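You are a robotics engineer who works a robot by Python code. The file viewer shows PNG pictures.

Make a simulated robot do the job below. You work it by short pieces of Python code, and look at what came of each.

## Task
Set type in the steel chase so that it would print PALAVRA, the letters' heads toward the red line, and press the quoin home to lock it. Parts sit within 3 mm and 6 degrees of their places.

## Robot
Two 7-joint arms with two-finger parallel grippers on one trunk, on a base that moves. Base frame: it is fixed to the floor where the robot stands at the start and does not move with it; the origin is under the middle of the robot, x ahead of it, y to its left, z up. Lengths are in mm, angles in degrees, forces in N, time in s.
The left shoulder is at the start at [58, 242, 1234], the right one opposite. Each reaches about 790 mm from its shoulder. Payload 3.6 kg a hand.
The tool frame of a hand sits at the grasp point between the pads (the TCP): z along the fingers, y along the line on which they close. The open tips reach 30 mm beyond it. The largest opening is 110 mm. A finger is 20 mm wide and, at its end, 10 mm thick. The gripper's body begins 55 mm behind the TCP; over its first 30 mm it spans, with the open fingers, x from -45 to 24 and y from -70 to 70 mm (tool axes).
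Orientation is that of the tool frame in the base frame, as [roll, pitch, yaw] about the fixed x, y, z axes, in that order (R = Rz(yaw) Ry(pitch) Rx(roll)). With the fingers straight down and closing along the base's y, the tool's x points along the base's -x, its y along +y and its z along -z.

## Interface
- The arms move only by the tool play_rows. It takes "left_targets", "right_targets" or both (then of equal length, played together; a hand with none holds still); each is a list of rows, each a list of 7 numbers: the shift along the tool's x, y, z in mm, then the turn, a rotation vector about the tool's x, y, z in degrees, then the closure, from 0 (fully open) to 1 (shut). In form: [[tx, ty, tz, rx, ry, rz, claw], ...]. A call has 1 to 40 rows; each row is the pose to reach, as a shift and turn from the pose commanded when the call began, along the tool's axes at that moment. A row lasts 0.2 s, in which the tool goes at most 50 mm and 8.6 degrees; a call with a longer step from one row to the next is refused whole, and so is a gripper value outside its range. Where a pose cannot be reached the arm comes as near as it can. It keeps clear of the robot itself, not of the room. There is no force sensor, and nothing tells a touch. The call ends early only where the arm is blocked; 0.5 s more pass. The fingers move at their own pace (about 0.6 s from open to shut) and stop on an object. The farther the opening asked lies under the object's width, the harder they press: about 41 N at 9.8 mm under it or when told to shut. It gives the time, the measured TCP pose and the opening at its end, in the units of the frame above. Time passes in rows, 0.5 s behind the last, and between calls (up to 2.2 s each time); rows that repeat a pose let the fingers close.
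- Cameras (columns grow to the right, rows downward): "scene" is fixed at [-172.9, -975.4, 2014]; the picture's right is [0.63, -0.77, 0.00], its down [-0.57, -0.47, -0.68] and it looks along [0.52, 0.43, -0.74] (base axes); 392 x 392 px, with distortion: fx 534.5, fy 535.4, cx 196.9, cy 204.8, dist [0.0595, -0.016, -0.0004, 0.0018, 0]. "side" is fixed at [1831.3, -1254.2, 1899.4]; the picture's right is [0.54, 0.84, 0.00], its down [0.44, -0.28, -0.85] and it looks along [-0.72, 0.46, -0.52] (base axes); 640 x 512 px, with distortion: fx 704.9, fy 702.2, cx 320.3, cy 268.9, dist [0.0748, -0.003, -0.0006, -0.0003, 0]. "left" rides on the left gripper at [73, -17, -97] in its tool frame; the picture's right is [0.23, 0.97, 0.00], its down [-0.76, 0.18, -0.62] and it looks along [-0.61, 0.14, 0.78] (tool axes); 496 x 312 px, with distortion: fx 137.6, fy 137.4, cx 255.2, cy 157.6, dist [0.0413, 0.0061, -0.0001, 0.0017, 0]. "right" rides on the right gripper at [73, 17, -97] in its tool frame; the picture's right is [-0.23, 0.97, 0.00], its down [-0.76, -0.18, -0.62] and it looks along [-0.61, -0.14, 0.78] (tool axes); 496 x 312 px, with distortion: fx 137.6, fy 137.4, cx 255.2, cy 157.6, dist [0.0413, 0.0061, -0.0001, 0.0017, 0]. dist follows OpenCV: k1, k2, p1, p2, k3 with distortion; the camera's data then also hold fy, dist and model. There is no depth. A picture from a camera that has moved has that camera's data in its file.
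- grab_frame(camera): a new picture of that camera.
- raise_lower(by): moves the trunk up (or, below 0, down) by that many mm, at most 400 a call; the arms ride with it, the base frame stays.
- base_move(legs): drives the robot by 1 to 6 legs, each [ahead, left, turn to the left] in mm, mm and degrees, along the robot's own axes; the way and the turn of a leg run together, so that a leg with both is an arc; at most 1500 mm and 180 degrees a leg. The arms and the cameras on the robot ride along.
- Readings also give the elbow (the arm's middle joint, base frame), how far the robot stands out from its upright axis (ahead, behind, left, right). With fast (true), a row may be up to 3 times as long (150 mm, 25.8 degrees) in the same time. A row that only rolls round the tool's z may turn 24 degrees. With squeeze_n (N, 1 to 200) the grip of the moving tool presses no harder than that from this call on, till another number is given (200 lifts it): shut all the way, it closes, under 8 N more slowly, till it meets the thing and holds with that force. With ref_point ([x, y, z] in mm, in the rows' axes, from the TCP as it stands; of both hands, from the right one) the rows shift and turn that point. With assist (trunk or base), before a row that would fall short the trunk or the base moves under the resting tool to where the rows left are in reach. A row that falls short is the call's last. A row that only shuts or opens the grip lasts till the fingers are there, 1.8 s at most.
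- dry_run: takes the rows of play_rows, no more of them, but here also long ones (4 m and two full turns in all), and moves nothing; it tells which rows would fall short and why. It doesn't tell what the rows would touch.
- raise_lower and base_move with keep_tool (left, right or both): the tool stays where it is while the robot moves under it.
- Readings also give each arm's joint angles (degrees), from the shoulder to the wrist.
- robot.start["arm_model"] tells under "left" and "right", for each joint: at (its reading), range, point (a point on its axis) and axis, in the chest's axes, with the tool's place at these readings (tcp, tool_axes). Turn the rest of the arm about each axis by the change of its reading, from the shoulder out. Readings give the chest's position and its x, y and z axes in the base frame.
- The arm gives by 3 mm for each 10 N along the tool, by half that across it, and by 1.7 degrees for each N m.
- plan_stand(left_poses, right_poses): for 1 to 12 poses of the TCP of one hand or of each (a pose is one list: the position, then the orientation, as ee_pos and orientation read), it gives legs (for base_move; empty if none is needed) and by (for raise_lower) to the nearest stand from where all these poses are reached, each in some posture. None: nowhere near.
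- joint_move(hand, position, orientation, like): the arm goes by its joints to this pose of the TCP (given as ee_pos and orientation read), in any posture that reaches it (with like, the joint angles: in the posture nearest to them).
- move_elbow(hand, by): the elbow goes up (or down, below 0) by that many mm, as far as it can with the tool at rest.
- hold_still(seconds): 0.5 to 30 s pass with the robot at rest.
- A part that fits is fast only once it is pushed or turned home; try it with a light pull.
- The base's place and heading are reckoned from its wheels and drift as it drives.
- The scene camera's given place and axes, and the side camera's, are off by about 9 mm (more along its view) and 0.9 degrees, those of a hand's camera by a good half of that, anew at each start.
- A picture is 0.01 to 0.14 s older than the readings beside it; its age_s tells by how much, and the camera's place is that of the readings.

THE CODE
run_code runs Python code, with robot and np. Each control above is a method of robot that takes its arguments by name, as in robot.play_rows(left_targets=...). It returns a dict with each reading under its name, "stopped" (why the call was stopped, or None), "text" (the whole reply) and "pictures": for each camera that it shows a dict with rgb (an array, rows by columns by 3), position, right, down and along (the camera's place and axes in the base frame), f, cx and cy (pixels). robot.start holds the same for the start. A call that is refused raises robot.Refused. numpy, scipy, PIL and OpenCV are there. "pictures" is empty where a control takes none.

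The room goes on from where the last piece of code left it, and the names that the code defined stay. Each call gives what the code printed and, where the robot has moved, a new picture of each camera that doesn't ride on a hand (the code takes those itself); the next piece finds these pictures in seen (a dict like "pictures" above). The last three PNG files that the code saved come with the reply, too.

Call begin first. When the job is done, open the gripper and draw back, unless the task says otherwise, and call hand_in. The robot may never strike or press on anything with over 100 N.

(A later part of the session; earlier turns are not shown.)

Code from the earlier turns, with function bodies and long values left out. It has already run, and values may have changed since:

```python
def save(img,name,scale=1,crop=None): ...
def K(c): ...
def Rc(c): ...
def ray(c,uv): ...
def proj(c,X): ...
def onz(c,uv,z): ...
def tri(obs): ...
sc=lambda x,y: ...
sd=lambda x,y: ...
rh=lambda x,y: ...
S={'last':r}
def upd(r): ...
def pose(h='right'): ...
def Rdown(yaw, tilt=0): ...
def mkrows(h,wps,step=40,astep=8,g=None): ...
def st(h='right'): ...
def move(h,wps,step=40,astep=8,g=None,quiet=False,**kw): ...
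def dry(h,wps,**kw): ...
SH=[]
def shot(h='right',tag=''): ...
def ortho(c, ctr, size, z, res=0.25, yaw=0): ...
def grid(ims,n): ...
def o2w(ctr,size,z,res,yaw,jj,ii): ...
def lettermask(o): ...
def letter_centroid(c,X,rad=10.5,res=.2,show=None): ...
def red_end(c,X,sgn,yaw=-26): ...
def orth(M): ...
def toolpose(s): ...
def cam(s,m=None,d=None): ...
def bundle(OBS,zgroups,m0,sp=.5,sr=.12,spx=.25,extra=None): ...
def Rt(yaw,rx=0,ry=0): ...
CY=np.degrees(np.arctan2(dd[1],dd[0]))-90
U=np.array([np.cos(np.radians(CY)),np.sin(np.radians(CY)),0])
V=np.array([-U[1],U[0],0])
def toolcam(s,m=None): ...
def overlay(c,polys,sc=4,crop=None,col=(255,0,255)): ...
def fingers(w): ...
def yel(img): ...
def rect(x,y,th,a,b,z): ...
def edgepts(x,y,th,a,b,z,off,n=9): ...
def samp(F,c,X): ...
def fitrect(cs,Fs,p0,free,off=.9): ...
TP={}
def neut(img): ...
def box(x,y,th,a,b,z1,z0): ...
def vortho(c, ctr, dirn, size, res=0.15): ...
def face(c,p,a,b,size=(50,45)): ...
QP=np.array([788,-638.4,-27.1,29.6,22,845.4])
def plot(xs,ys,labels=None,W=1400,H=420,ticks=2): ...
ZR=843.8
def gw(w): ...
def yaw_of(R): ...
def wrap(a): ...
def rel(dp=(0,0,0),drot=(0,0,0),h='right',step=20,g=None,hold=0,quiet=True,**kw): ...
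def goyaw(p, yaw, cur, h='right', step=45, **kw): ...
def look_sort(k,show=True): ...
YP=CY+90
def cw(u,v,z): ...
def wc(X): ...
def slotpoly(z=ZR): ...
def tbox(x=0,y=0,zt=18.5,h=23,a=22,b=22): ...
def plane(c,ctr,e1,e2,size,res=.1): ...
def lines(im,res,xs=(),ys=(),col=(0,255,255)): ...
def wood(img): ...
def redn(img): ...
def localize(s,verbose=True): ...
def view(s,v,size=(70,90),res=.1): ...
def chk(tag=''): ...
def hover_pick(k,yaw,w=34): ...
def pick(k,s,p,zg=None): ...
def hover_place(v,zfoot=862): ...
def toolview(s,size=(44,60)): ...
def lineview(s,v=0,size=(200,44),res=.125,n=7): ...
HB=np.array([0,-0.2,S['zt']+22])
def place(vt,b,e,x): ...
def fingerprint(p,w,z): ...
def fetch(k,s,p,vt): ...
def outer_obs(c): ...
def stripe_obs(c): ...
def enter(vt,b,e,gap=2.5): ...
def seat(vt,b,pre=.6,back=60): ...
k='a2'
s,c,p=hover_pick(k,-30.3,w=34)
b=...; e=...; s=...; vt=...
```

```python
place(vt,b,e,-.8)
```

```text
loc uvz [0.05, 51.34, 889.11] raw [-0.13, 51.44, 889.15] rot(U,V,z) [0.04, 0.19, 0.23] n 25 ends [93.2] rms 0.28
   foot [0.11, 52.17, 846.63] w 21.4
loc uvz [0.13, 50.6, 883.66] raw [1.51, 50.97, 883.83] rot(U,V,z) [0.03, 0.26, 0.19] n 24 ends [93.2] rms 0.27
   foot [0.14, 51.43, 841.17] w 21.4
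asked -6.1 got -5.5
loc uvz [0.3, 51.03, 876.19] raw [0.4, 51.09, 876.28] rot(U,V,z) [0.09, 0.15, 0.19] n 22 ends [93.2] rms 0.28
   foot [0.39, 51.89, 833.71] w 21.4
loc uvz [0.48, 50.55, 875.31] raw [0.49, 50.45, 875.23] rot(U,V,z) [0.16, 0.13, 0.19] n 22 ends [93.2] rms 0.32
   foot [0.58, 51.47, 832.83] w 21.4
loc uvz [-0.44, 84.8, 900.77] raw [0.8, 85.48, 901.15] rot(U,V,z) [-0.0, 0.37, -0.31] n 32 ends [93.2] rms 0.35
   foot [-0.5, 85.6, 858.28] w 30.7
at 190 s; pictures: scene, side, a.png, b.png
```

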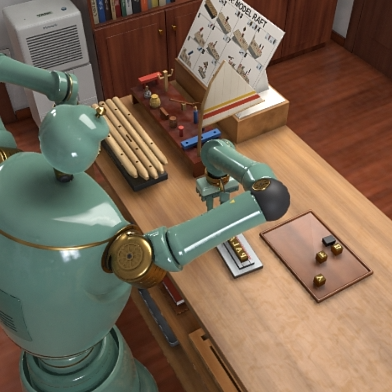

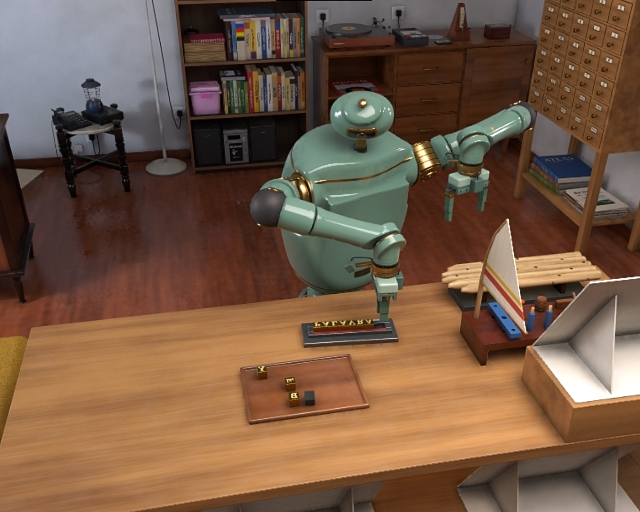

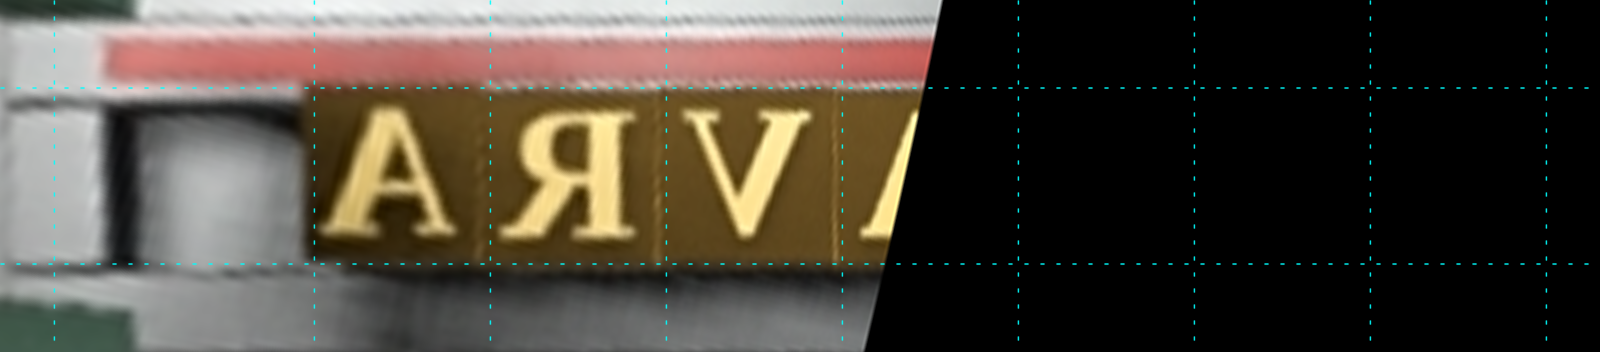

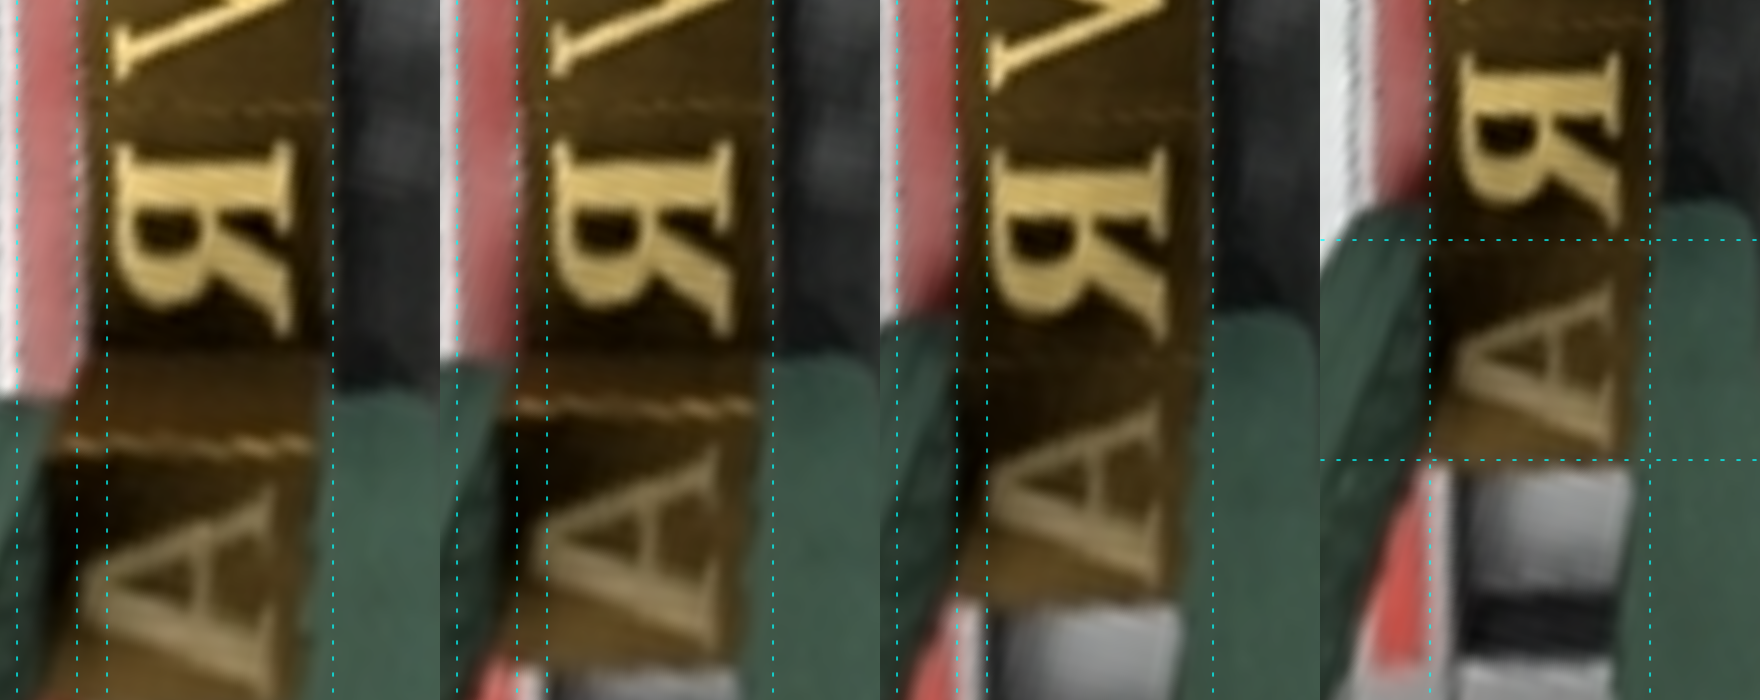

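```python
goyaw(cw(45,70,905),CY,S['yaw'],g=gw(90))
sa,b,e=chk('gap')
rel(-70*V+[0,0,0],step=30)
sb,b,e=chk('line')
save(np.vstack([lineview(sa),lineview(sb)]),'a.png')
save(np.hstack([lines(ortho(cam(sa),cw(0,76,0),(70,60),z,res=.1,yaw=CY),.1,(76-93.2,76-62),(-11.3,11.3)) for z in (856,ZR)]),'b.png')
save(sb['rgb'][::-1,::-1],'c.png',3)
```

```text
right t 192.8 [687.3, -373.8, 906.7] [-179.7, 0.5, 153.9] w 90.1 q [-43.0, 142.6, 53.0, 106.4, 133.2, -81.4, 106.6] elb [514.6, -585.2, 1193.6] chest [264.8, -170.5, 1074.5]
loc uvz [44.3, 69.57, 906.49] raw [44.21, 69.36, 906.4] rot(U,V,z) [0.19, -0.57, -89.88] n 56 ends [-93.2, 93.2] rms 0.37
   foot [45.46, 69.19, 864.01] w 90.1
loc uvz [44.85, -0.34, 906.22] raw [44.97, -0.08, 905.86] rot(U,V,z) [0.16, -0.61, -89.87] n 54 ends [-93.2, 93.2] rms 0.76
   foot [46.02, -0.75, 863.75] w 90.1
at 194 s; pictures: scene, side, a.png, b.png, c.png
```

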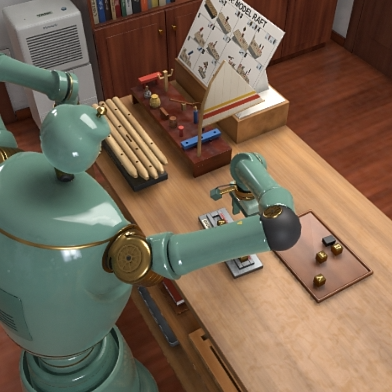

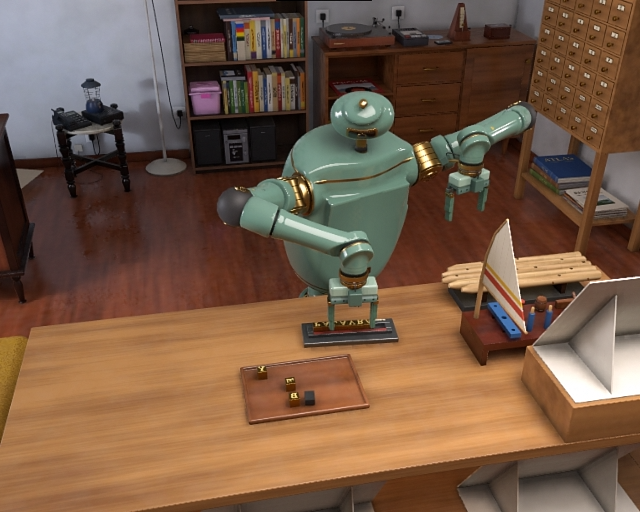

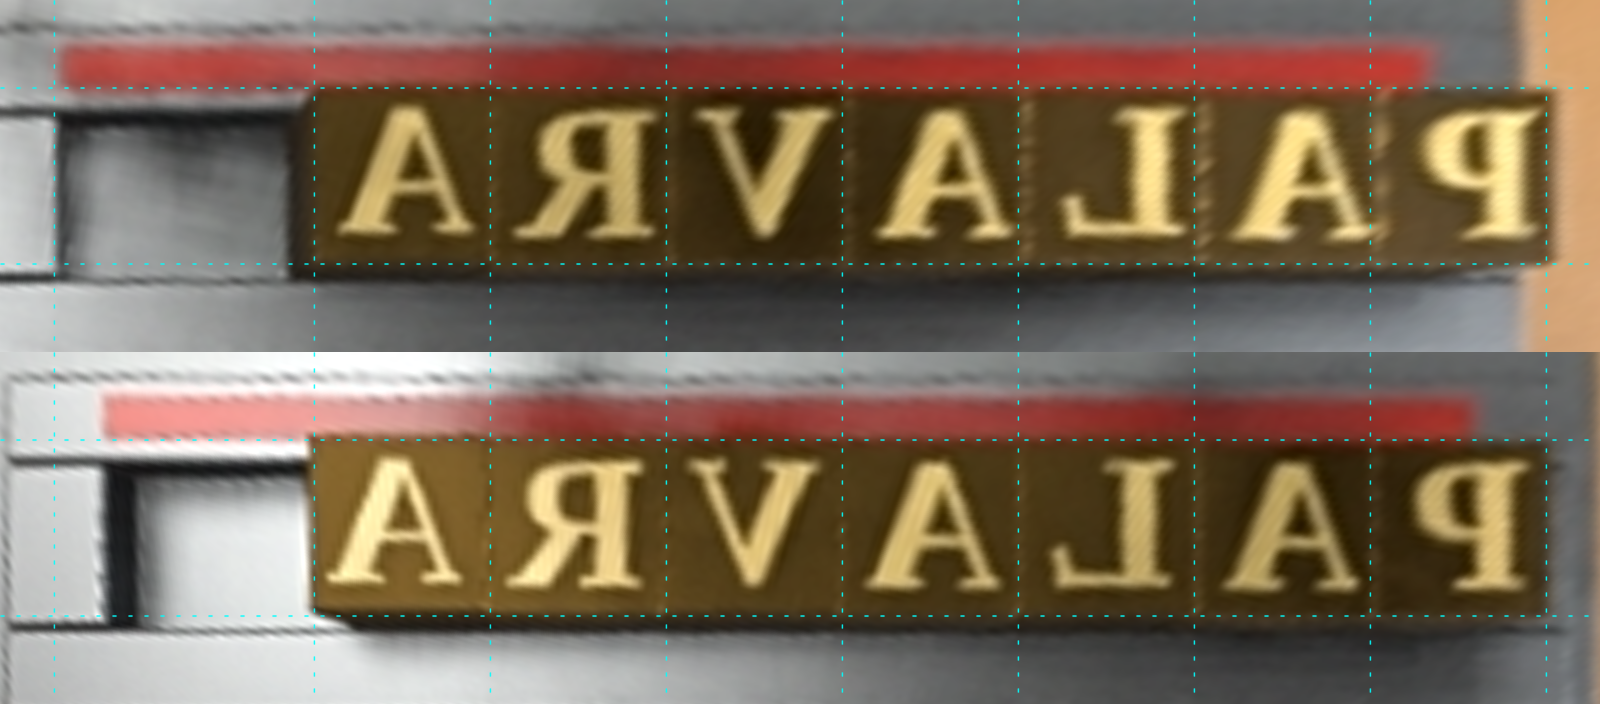

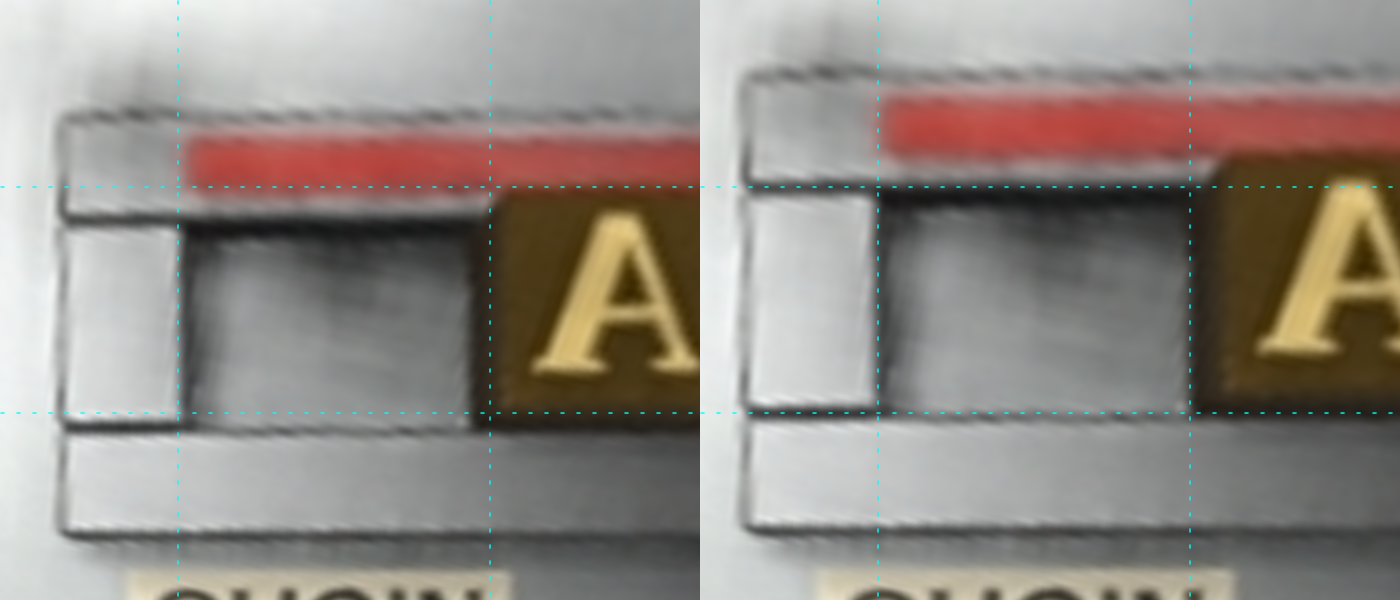

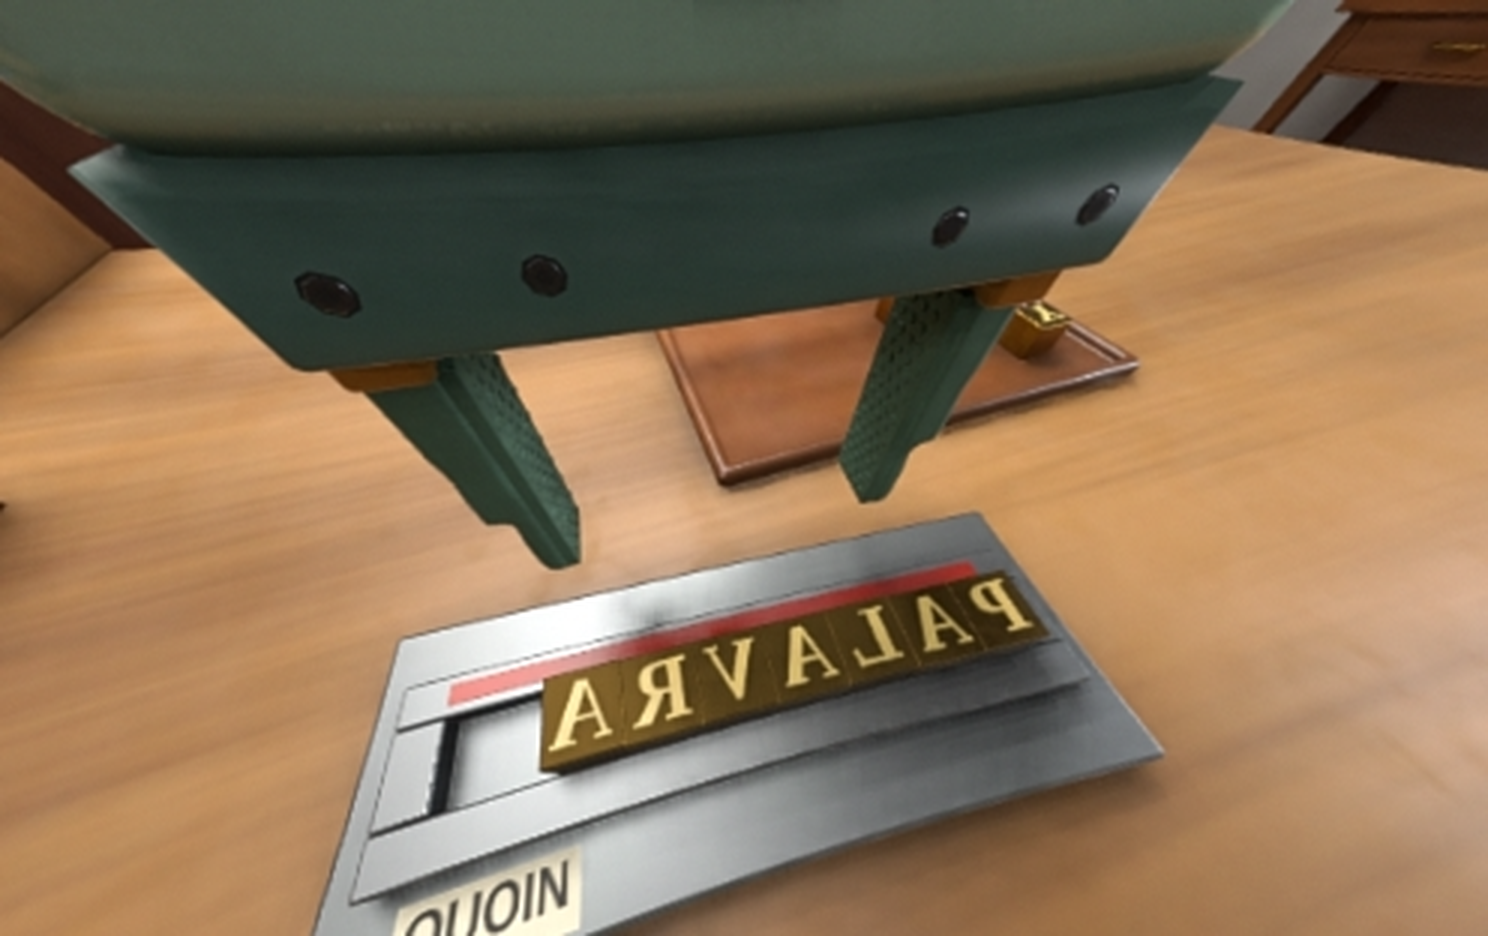

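```python
rel([0,0,20],step=20)
goyaw([*QP[:2],920],62.9,S['yaw'],g=gw(44),quiet=True)
move('right',[([*QP[:2],886],Rdown(62.9))],step=20)
s=shot(tag='hover Q'); c=cam(s); print(s['tp'][0])
fp=[rect(*(QP[:2]+sg*27*np.array([np.cos(np.radians(QP[2])),np.sin(np.radians(QP[2]))])),QP[2],10,20,845.4) for sg in(1,-1)]
save(np.hstack([overlay(c,[],6,(195,70,325,200)),overlay(c,box(*QP,826)+fp,6,(195,70,325,200))]),'a.png')
```

```text
right t 199.4 [788.6, -640.6, 884.4] [179.9, 0.5, -117.0] w 43.9 q [-61.3, 130.5, 63.0, 57.1, 136.4, -97.3, -29.4] elb [500.1, -633.5, 1112.0] chest [264.1, -171.3, 1077.5]
[ 788.8 -639.9  884.3]
at 199 s; pictures: scene, side, a.png
```

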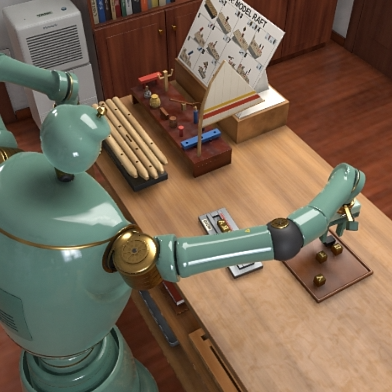

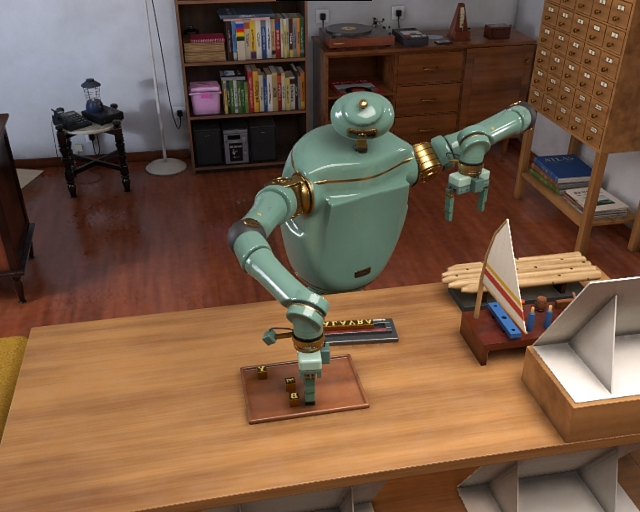

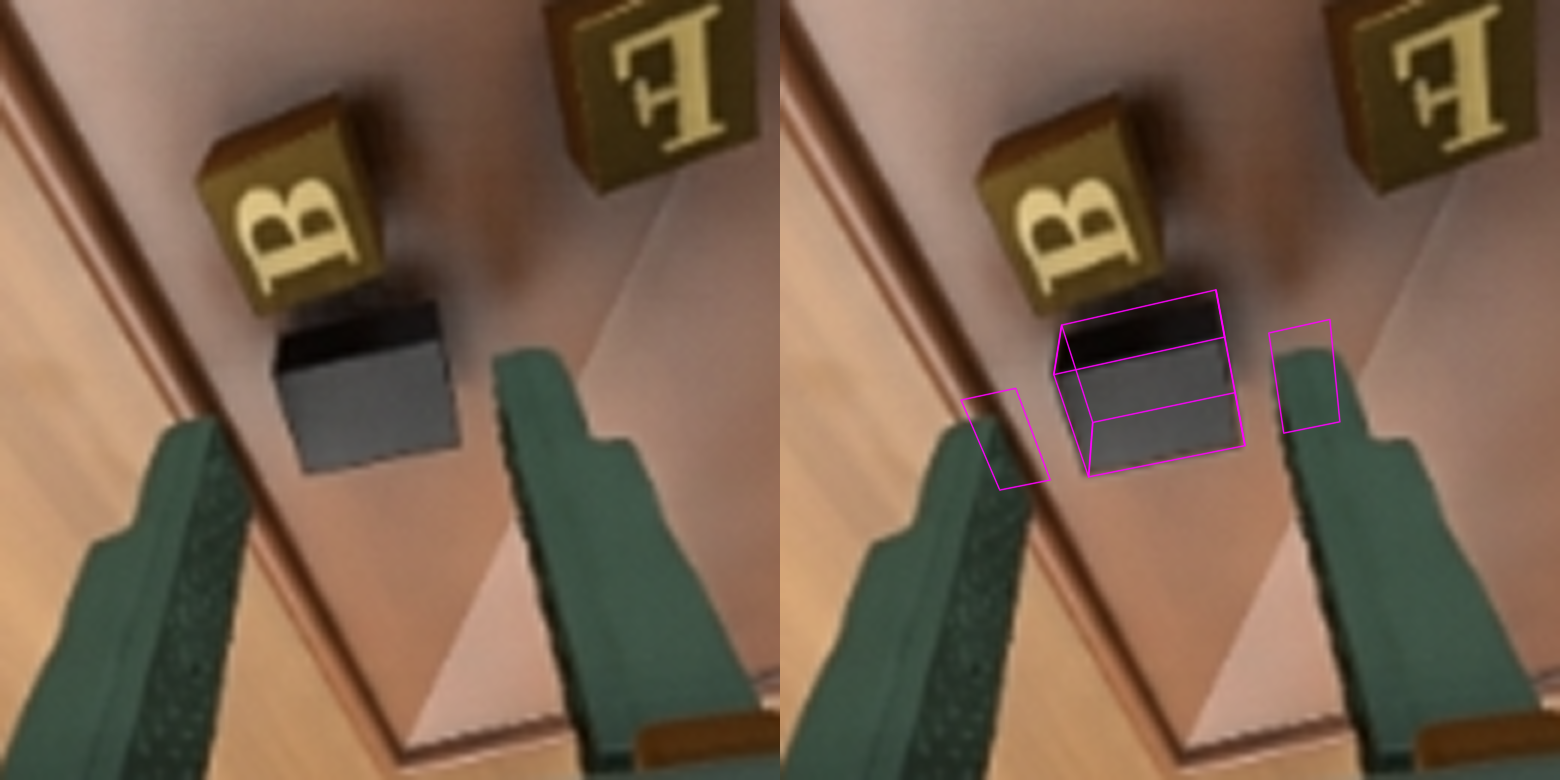

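```python
tp,R=s['tp']; e=np.degrees((R*Rdown(62.9).inv()).as_rotvec())
rel([QP[0]-tp[0],QP[1]-tp[1],866.5-tp[2]],-e*.7,step=8)
s1=shot(tag='down Q')
rel(g=1,hold=4,squeeze_n=25)
s2=shot(tag='grip Q'); zq=(toolpose(s1)[0][2]+toolpose(s2)[0][2])/2; print(toolpose(s1)[0],toolpose(s2)[0])
rel([0,0,35],step=12,quiet=False)
rel([-38,73,0],step=25,quiet=False)
s3=shot(tag='lift Q')
zt=zq-845.4
save(np.hstack([overlay(cam(x),[],7,(220,105,305,185)) for x in (s2,s3)]),'a.png')
tc=toolcam(s3)
save(np.hstack([lines(plane(tc,(0,0,zt),(0,1,0),(-1,0,0),(50,50)),.1,(-15,15),(-11,11)),lines(plane(tc,(11,0,zt+10),(0,1,0),(0,0,1),(50,50)),.1,(-15,15),(-10,5,10))]),'b.png')
```

```text
[ 787.1 -637.7  867.8] [ 786.2 -637.1  868.2]
right t 203.2 [786.8, -639.2, 902.3] [179.9, -0.4, -117.0] w 29.3 q [-56.1, 131.1, 57.8, 58.4, 139.6, -98.0, -28.6] elb [498.3, -630.3, 1123.4] chest [265.5, -172.0, 1075.4]
right t 204.6 [749.7, -563.7, 902.6] [179.9, -0.4, -117.0] w 29.3 q [-48.4, 127.3, 53.7, 82.3, 135.6, -93.4, -12.3] elb [475.9, -644.1, 1145.3] chest [265.7, -172.0, 1075.4]
at 205 s; pictures: scene, side, a.png, b.png
```

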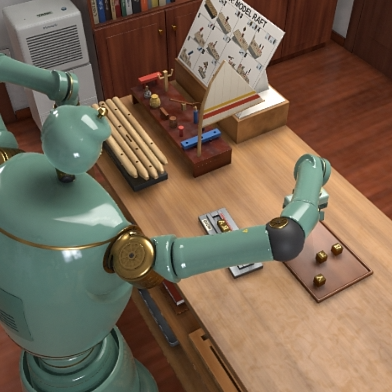

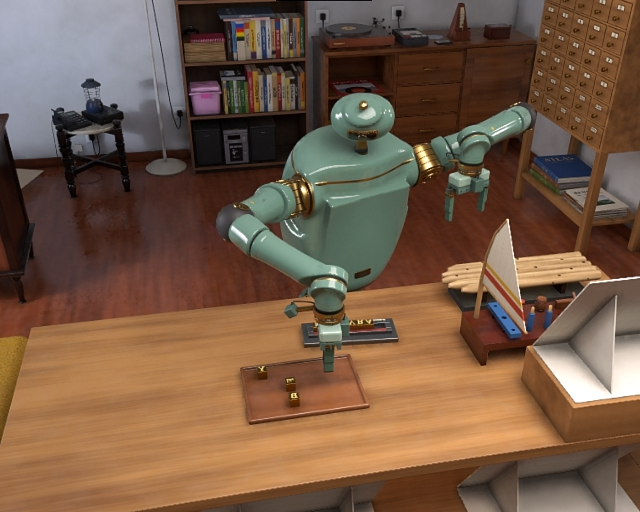

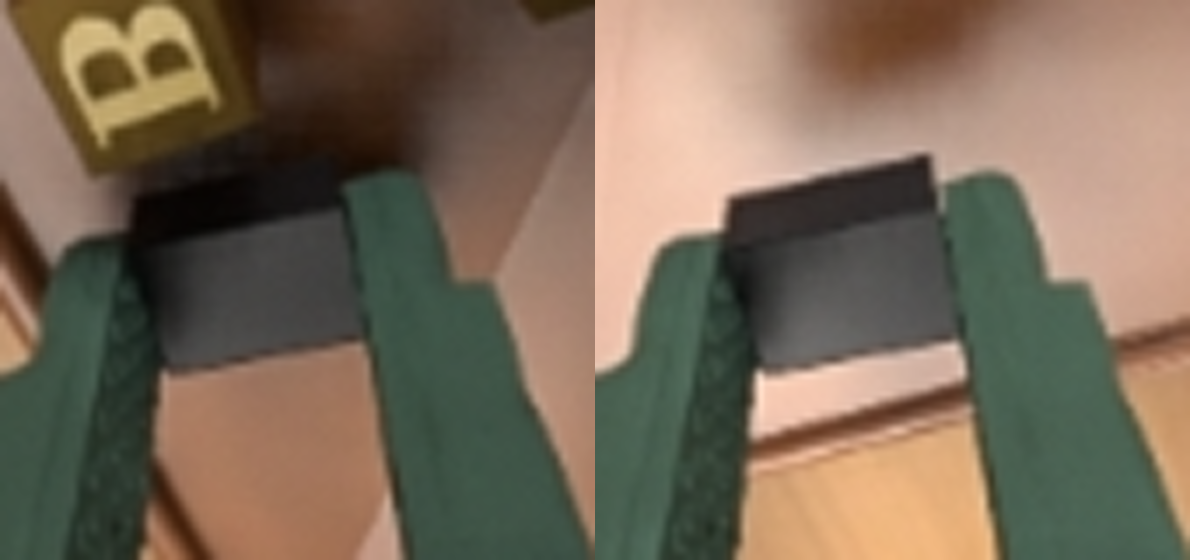

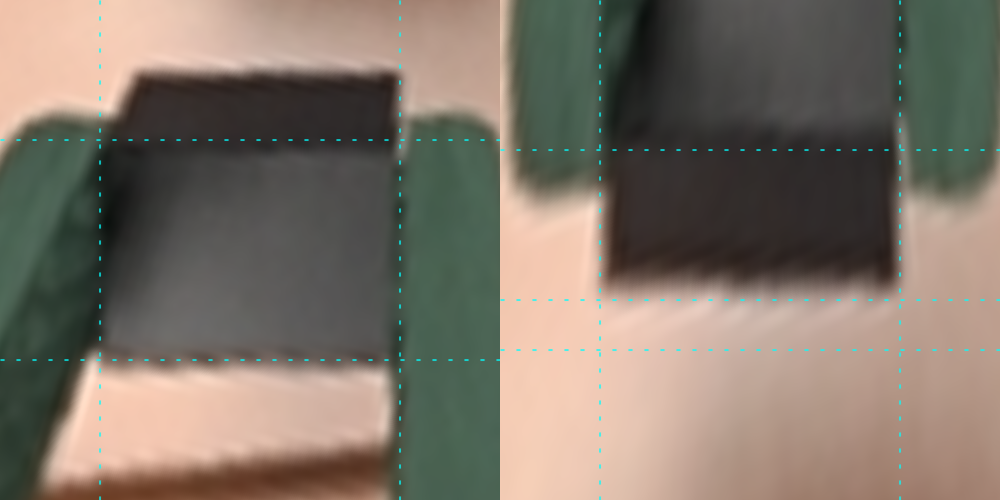

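```python
tp,R=toolpose(s3)
rel([0,0,zq+5-tp[2]],step=10)
tp,R=toolpose(shot())
rel([0,0,zq-.3-tp[2]],step=2,quiet=False)
s4=shot(tag='Q set')
rel(g=gw(44),hold=2)
s5=shot(tag='Q released'); tp,R=toolpose(s5); print(tp)
rel([0,0,35],step=12)
Q2=np.array([tp[0],tp[1],-27.1,30,22,845.4])
goyaw([*Q2[:2],900],-27.1,S['yaw'],g=gw(36),quiet=True)
move('right',[([*Q2[:2],886],Rdown(-27.1))],step=20)
s=shot(tag='hover Q2'); c=cam(s)
save(np.hstack([overlay(cam(s5),box(*Q2,830),6,(195,70,325,200)),overlay(c,box(*Q2,830),6,(195,70,325,200))]),'a.png')
save(np.hstack([lines(ortho(cam(x),Q2,(50,50),845.4,res=.1,yaw=-27.1),.1,(-11,11),(-15,15)) for x in (s5,s)]),'b.png')
```

```text
right t 206.6 [748.1, -563.9, 869.0] [179.9, -0.4, -117.0] w 29.3 q [-52.3, 127.5, 53.0, 82.4, 132.0, -88.0, -14.1] elb [482.4, -646.0, 1134.8] chest [265.6, -172.0, 1075.4]
[ 748.2 -564.1  868.6]
right t 212.2 [749.8, -564.7, 886.3] [179.9, 0.1, 153.1] w 36.4 q [-42.1, 133.7, 35.5, 82.0, 140.5, -78.5, 67.9] elb [486.1, -625.7, 1180.5] chest [263.0, -171.0, 1080.0]
at 212 s; pictures: scene, side, a.png, b.png
```

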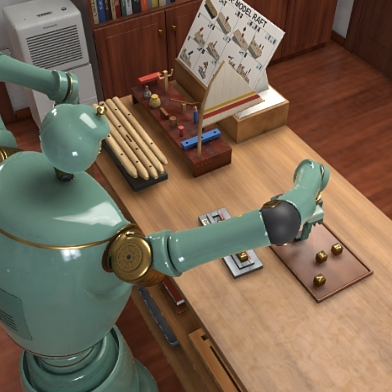

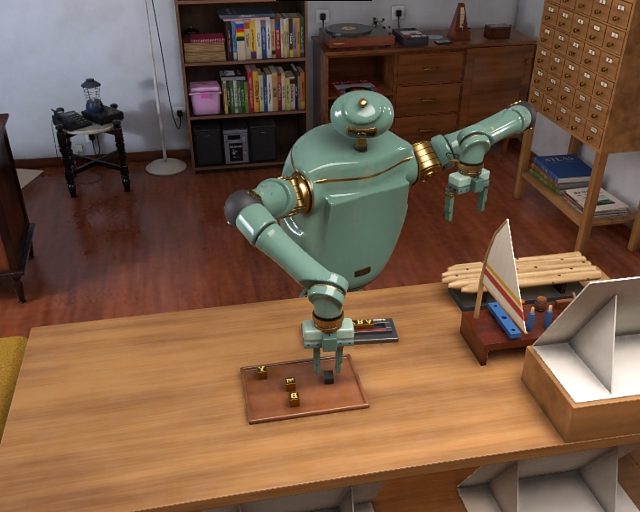

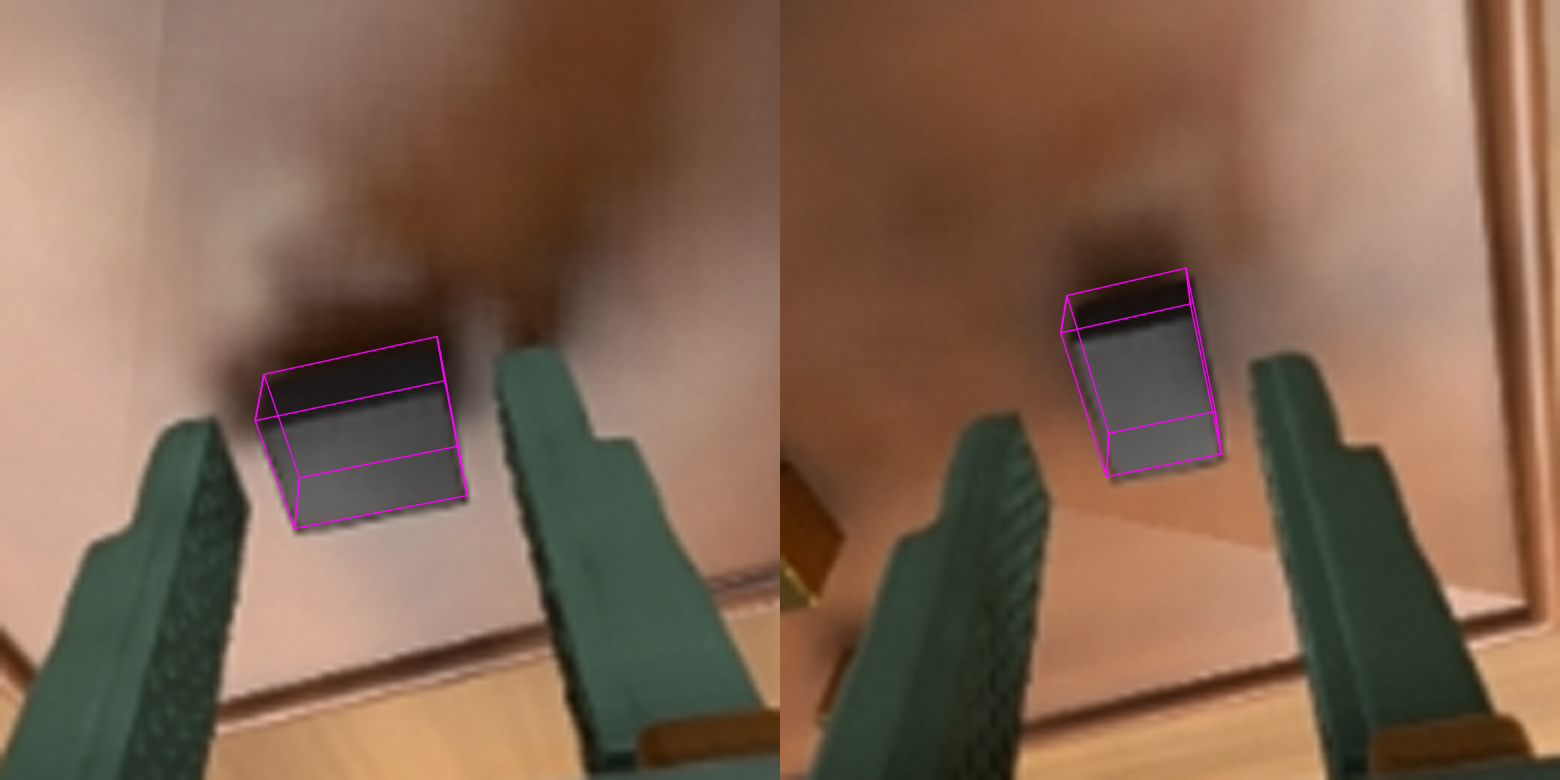

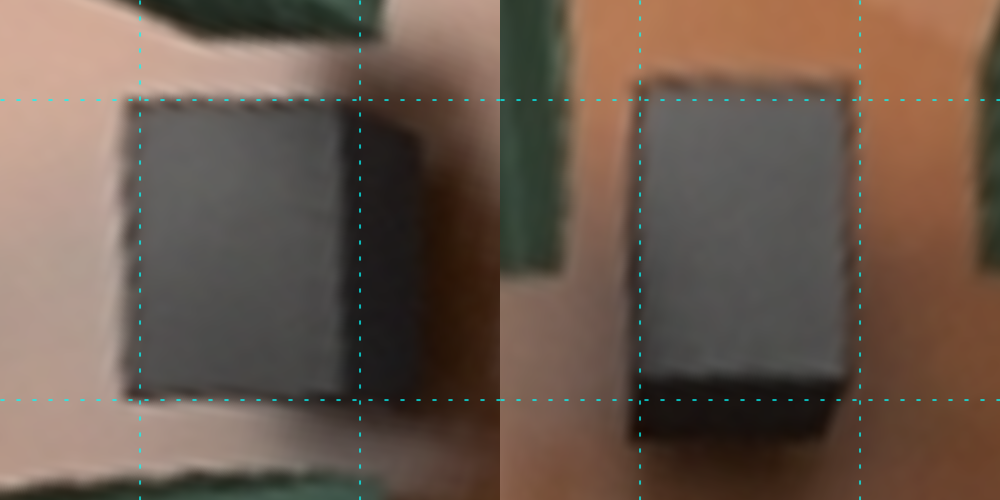

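```python
tp,R=s['tp']; e=np.degrees((R*Rdown(-27.1).inv()).as_rotvec())
uq=np.array([np.cos(np.radians(-27.1)),np.sin(np.radians(-27.1))]); vq=np.array([-uq[1],uq[0]])
t=Q2[:2]+1.2*uq+.8*vq
rel([t[0]-tp[0],t[1]-tp[1],867.5-tp[2]],-e*.7,step=8)
s1=shot(tag='down Q')
rel(g=1,hold=4,squeeze_n=35)
s2=shot(tag='grip Q'); zq=(toolpose(s1)[0][2]+toolpose(s2)[0][2])/2; print(toolpose(s1)[0],toolpose(s2)[0])
rel([0,0,48],step=15,quiet=False)
s3=shot(tag='lift Q')
S['zt']=zq-845.6
def qview(s,size=(44,60)): return lines(plane(toolcam(s),(0,0,S['zt']),(0,1,0),(-1,0,0),size),.1,(-11,11),(-15,15))
save(np.hstack([overlay(cam(s2),[],7,(220,100,305,185))[:595],qview(s3,(50,59.5))]),'a.png')
HB[:]=[0,-.2,zq-826]
goyaw(cw(0,77.3,925),YP,S['yaw'],quiet=True)
move('right',[(cw(0,77.3,863+HB[2]),Rdown(YP))],step=15,quiet=True)
s,b,e=chk('Q hover')
save(np.hstack([view(s,72,(50,80)),qview(s,(50,80))]),'b.png')
```

```text
[ 748.3 -564.1  867.9] [ 749.  -563.   868.7]
right t 216.0 [747.6, -563.9, 916.8] [-179.9, -0.2, 152.7] w 21.3 q [-38.0, 134.3, 34.7, 82.0, 144.0, -82.5, 69.2] elb [478.9, -624.1, 1192.9] chest [263.1, -170.8, 1080.0]
loc uvz [-1.14, 77.03, 904.18] raw [-0.28, 77.17, 904.29] rot(U,V,z) [0.02, -0.14, 0.17] n 29 ends [] rms 1.2
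   foot [-0.84, 77.04, 861.89] w 21.3
at 220 s; pictures: scene, side, a.png, b.png
```

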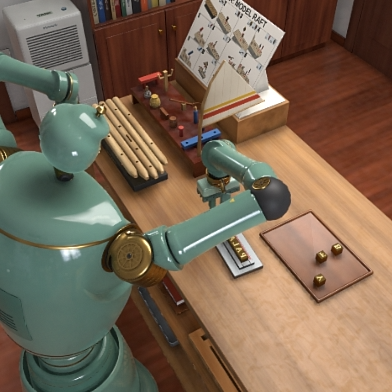

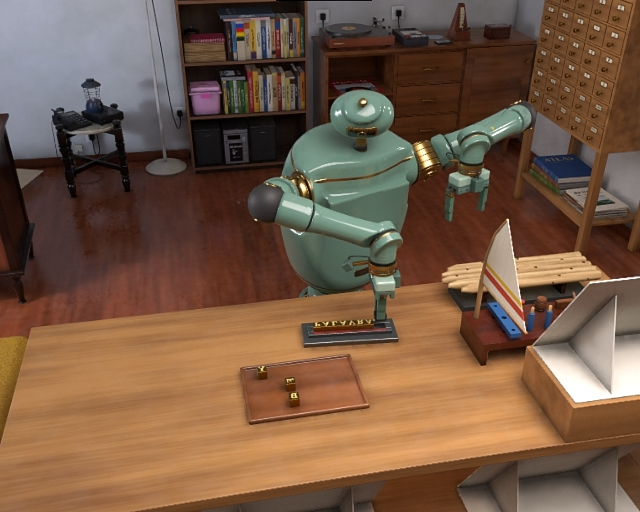

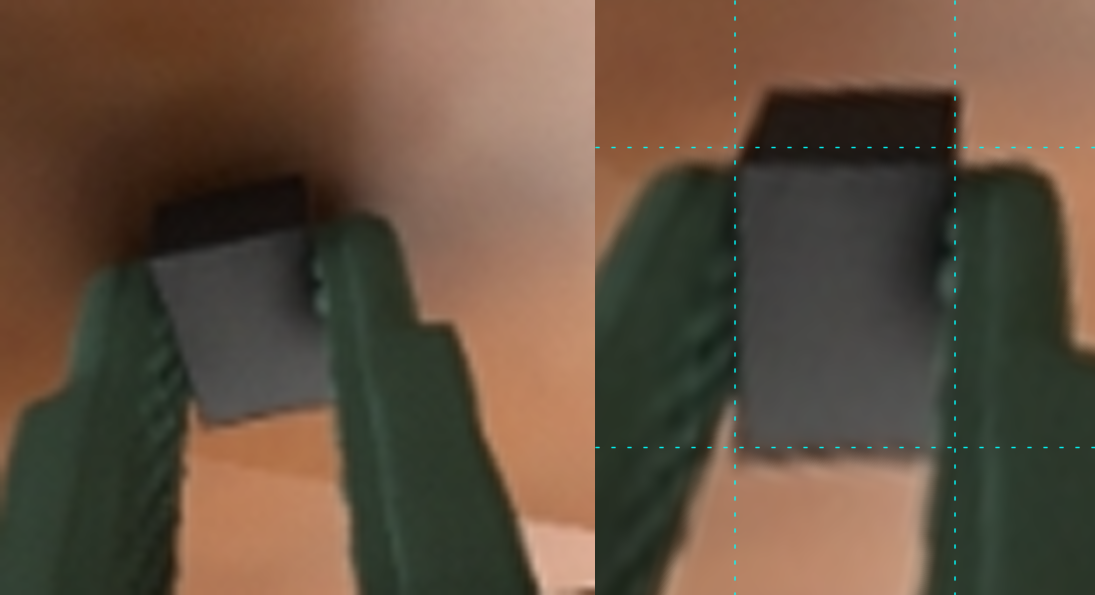

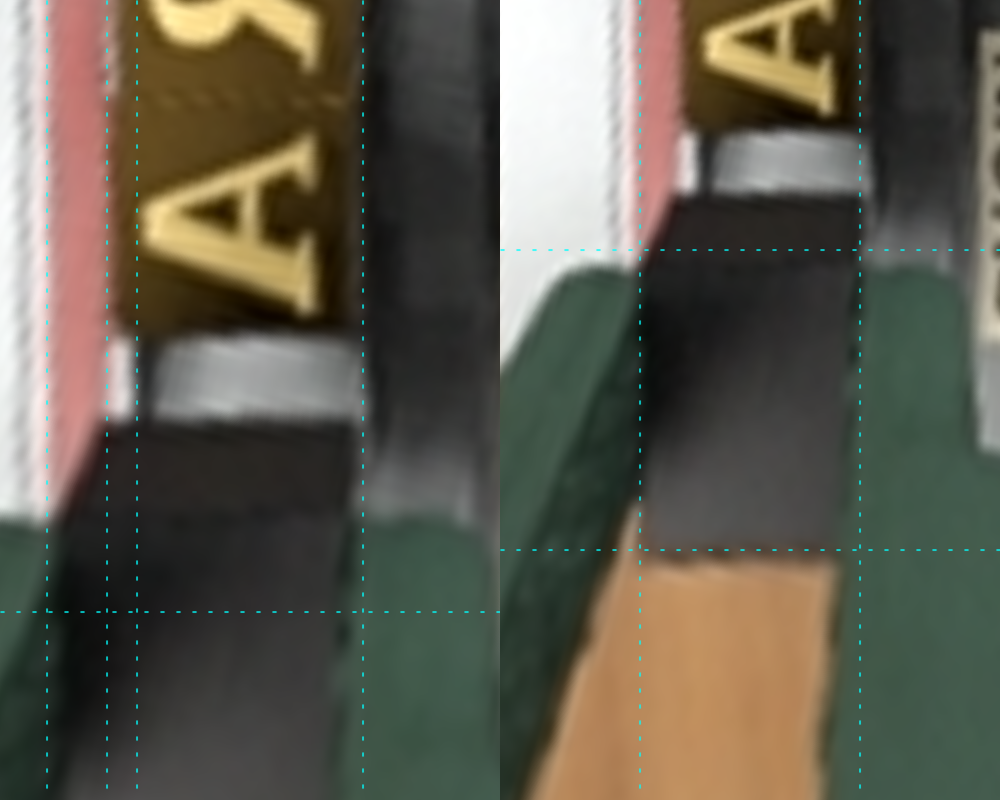

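```python
def letter_c2(c,X,half=9.6,res=.2):
    X=np.array(X,float); ctr=X.copy()
    o=ortho(c,ctr,(2*half,2*half),X[2],res=res,yaw=CY).astype(float)
    n=o.shape[0]; jj,ii=np.meshgrid(np.arange(n),np.arange(n))
    g=o[...,1]; lo,hi=np.percentile(g,[30,96])
    w=np.clip((g-lo)/(hi-lo)-.35,0,.35)
    return o2w(ctr,(2*half,2*half),X[2],res,CY,(w*jj).sum()/w.sum(),(w*ii).sum()/w.sum())
refs=[q for q in SH if q['tag'] in('gap','line')]+[[q for q in SH if q['tag']=='after'][-1]]
LM={}
for i in range(3,7):
    ob=[]
    for q in refs:
        c=cam(q); X=cw(0,-82.1+22.03*i,858.3)
        if proj(c,X)[0][1]<22: continue
        Xc=letter_c2(c,X); ob.append((c,proj(c,Xc)[0]))
    X,er=tri(ob); LM[i]=X; print(i,wc(X),er)
stripe_obs1=stripe_obs
def stripe_obs(c):
    obs=stripe_obs1(c)
    for i,X in LM.items():
        X0=cw(0,-82.1+22.03*i,X[2]); uv=proj(c,X0)[0]
        if uv[1]<20 or wc(X0)[1]>wc(c['tp'][0])[1]-20: continue
        uv=proj(c,letter_c2(c,X0))[0]
        obs+=[(uv,X[2],1,wc(X)[1],.3,0),(uv,X[2],0,wc(X)[0],.3,0)]
    return obs
HB[0]=-1.2
p_,R_,e=localize(s); b=wc(p_+R_.apply(HB)); print(b)
```

```text
3 [ -1.3 -15.2 859.6] [array([0.1, 0.1]), array([-0. , -0.1])]
4 [  0.9   5.8 859.7] [array([0. , 0.1]), array([ 0.4, -0.1]), array([-0. , -0.7])]
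5 [ -0.5  27.5 859.6] [array([0.1, 0.2]), array([ 0.3, -0.1]), array([ 0.1, -0.4])]
6 [ -0.6  50.7 859.5] [array([0.1, 0.3]), array([ 0.1, -0.1]), array([ 0.2, -0.2])]
loc uvz [-1.23, 77.95, 904.53] raw [-0.28, 77.17, 904.29] rot(U,V,z) [0.02, -0.16, 0.15] n 35 ends [np.float64(5.795301142987737), np.float64(27.458574187439307), np.float64(50.68924514863226)] rms 0.89
[ -0.9  79.2 862.2]
at 220 s; pictures: none, as the robot has not moved
```

```python
VQ=77.2
def chk(tag='',quiet=False):
    s=shot(tag=tag); p,R,e=localize(s,False); b=wc(p+R.apply(HB))
    if not quiet: print(tag,'tcp',np.round(wc(p),2).tolist(),'raw',np.round(wc(s['tp'][0]),2).tolist(),'rot',np.round([e@U,e@V,e[2]],2).tolist(),'foot',np.round(b,2).tolist(),'w',s['w'])
    return s,b,e
rel(-b[0]*U+(VQ-b[1])*V+np.array([0,0,847-b[2]]),-e*.6,step=5)
for it in range(4):
    s,b,e=chk('align')
    if abs(b[0])<.3 and abs(b[1]-VQ)<.4: break
    rel(-b[0]*.7*U+(VQ-b[1])*.7*V,step=5)
save(np.hstack([view(s,72,(50,80)),qview(s,(50,80))]),'b.png')
```

```text
align tcp [0.18, 75.96, 889.85] raw [0.14, 75.67, 889.39] rot [0.18, 0.1, -0.17] foot [0.31, 77.29, 847.56] w 21.3
align tcp [0.01, 75.24, 890.8] raw [-0.39, 75.07, 890.65] rot [0.27, 0.05, -0.16] foot [0.18, 76.63, 848.51] w 21.3
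align tcp [-0.29, 75.85, 890.48] raw [-0.16, 75.28, 889.84] rot [0.17, 0.06, -0.15] foot [-0.13, 77.18, 848.2] w 21.3
at 222 s; pictures: scene, side, b.png
```

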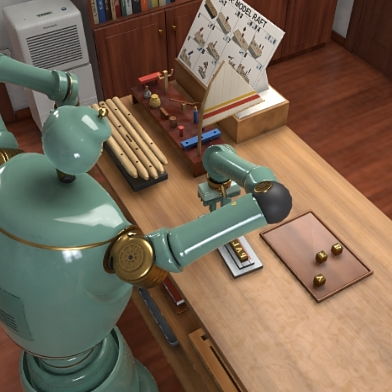

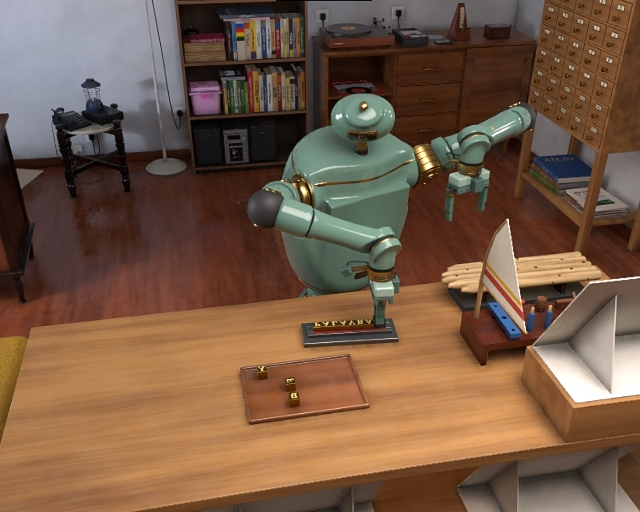

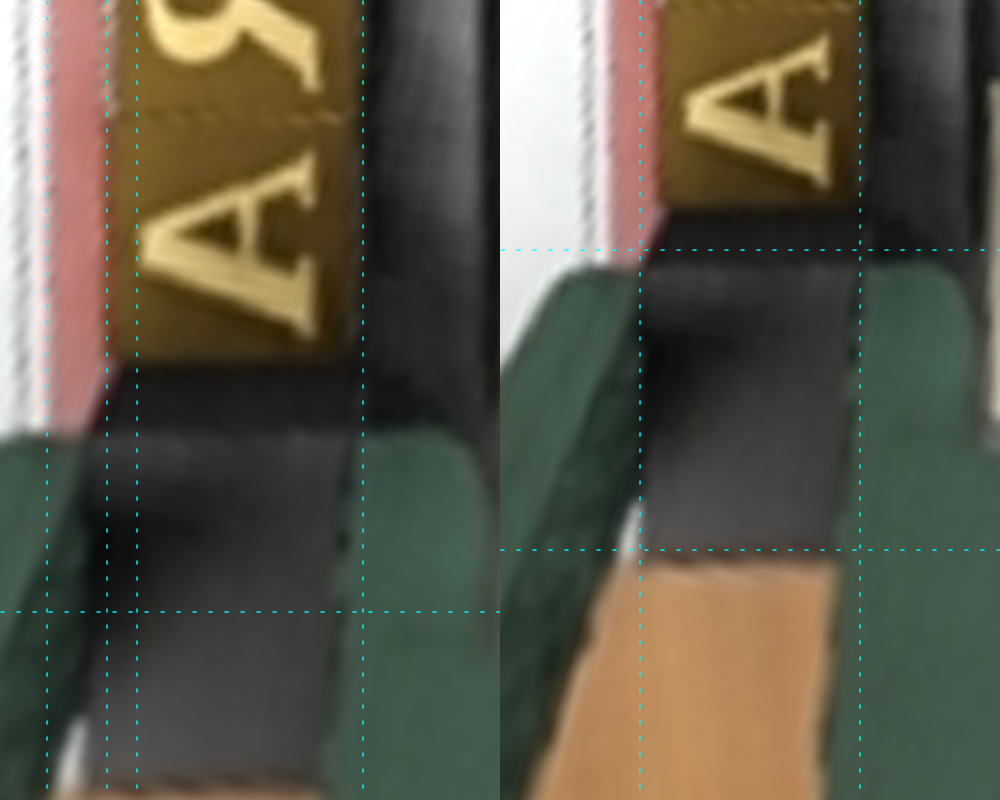

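```python
zc_=b[2]; seq=[]
for i in range(5):
    dz=-3 if i<4 else -2
    rel(np.array([0,0,dz])+(-b[0]*.5*U if i<2 and abs(b[0])>.35 else 0),step=1.5); zc_+=dz
    s,b,e=chk('down %.1f'%zc_); seq.append(s)
    if b[2]-zc_>2.5: break
save(np.hstack([view(x,72,(36,80)) for x in seq]),'a.png')
save(np.hstack([qview(x,(36,70)) for x in seq]),'b.png')
```

```text
down 845.2 tcp [-0.39, 76.18, 887.88] raw [-0.69, 75.94, 887.36] rot [0.21, 0.07, -0.2] foot [-0.24, 77.53, 845.6] w 21.3
down 842.2 tcp [-0.13, 75.49, 885.17] raw [0.47, 75.23, 885.11] rot [0.23, 0.17, -0.19] foot [-0.05, 76.86, 842.88] w 21.3
down 839.2 tcp [-0.31, 75.51, 881.54] raw [-0.57, 75.03, 880.88] rot [0.17, 0.13, -0.22] foot [-0.2, 76.83, 839.25] w 21.3
down 836.2 tcp [-0.26, 75.93, 878.05] raw [-0.2, 75.63, 877.29] rot [0.18, 0.1, -0.14] foot [-0.13, 77.26, 835.77] w 21.3
down 834.2 tcp [-0.18, 76.69, 876.31] raw [0.14, 76.36, 875.9] rot [0.2, 0.12, -0.16] foot [-0.07, 78.03, 834.03] w 21.3
at 225 s; pictures: scene, side, a.png, b.png
```

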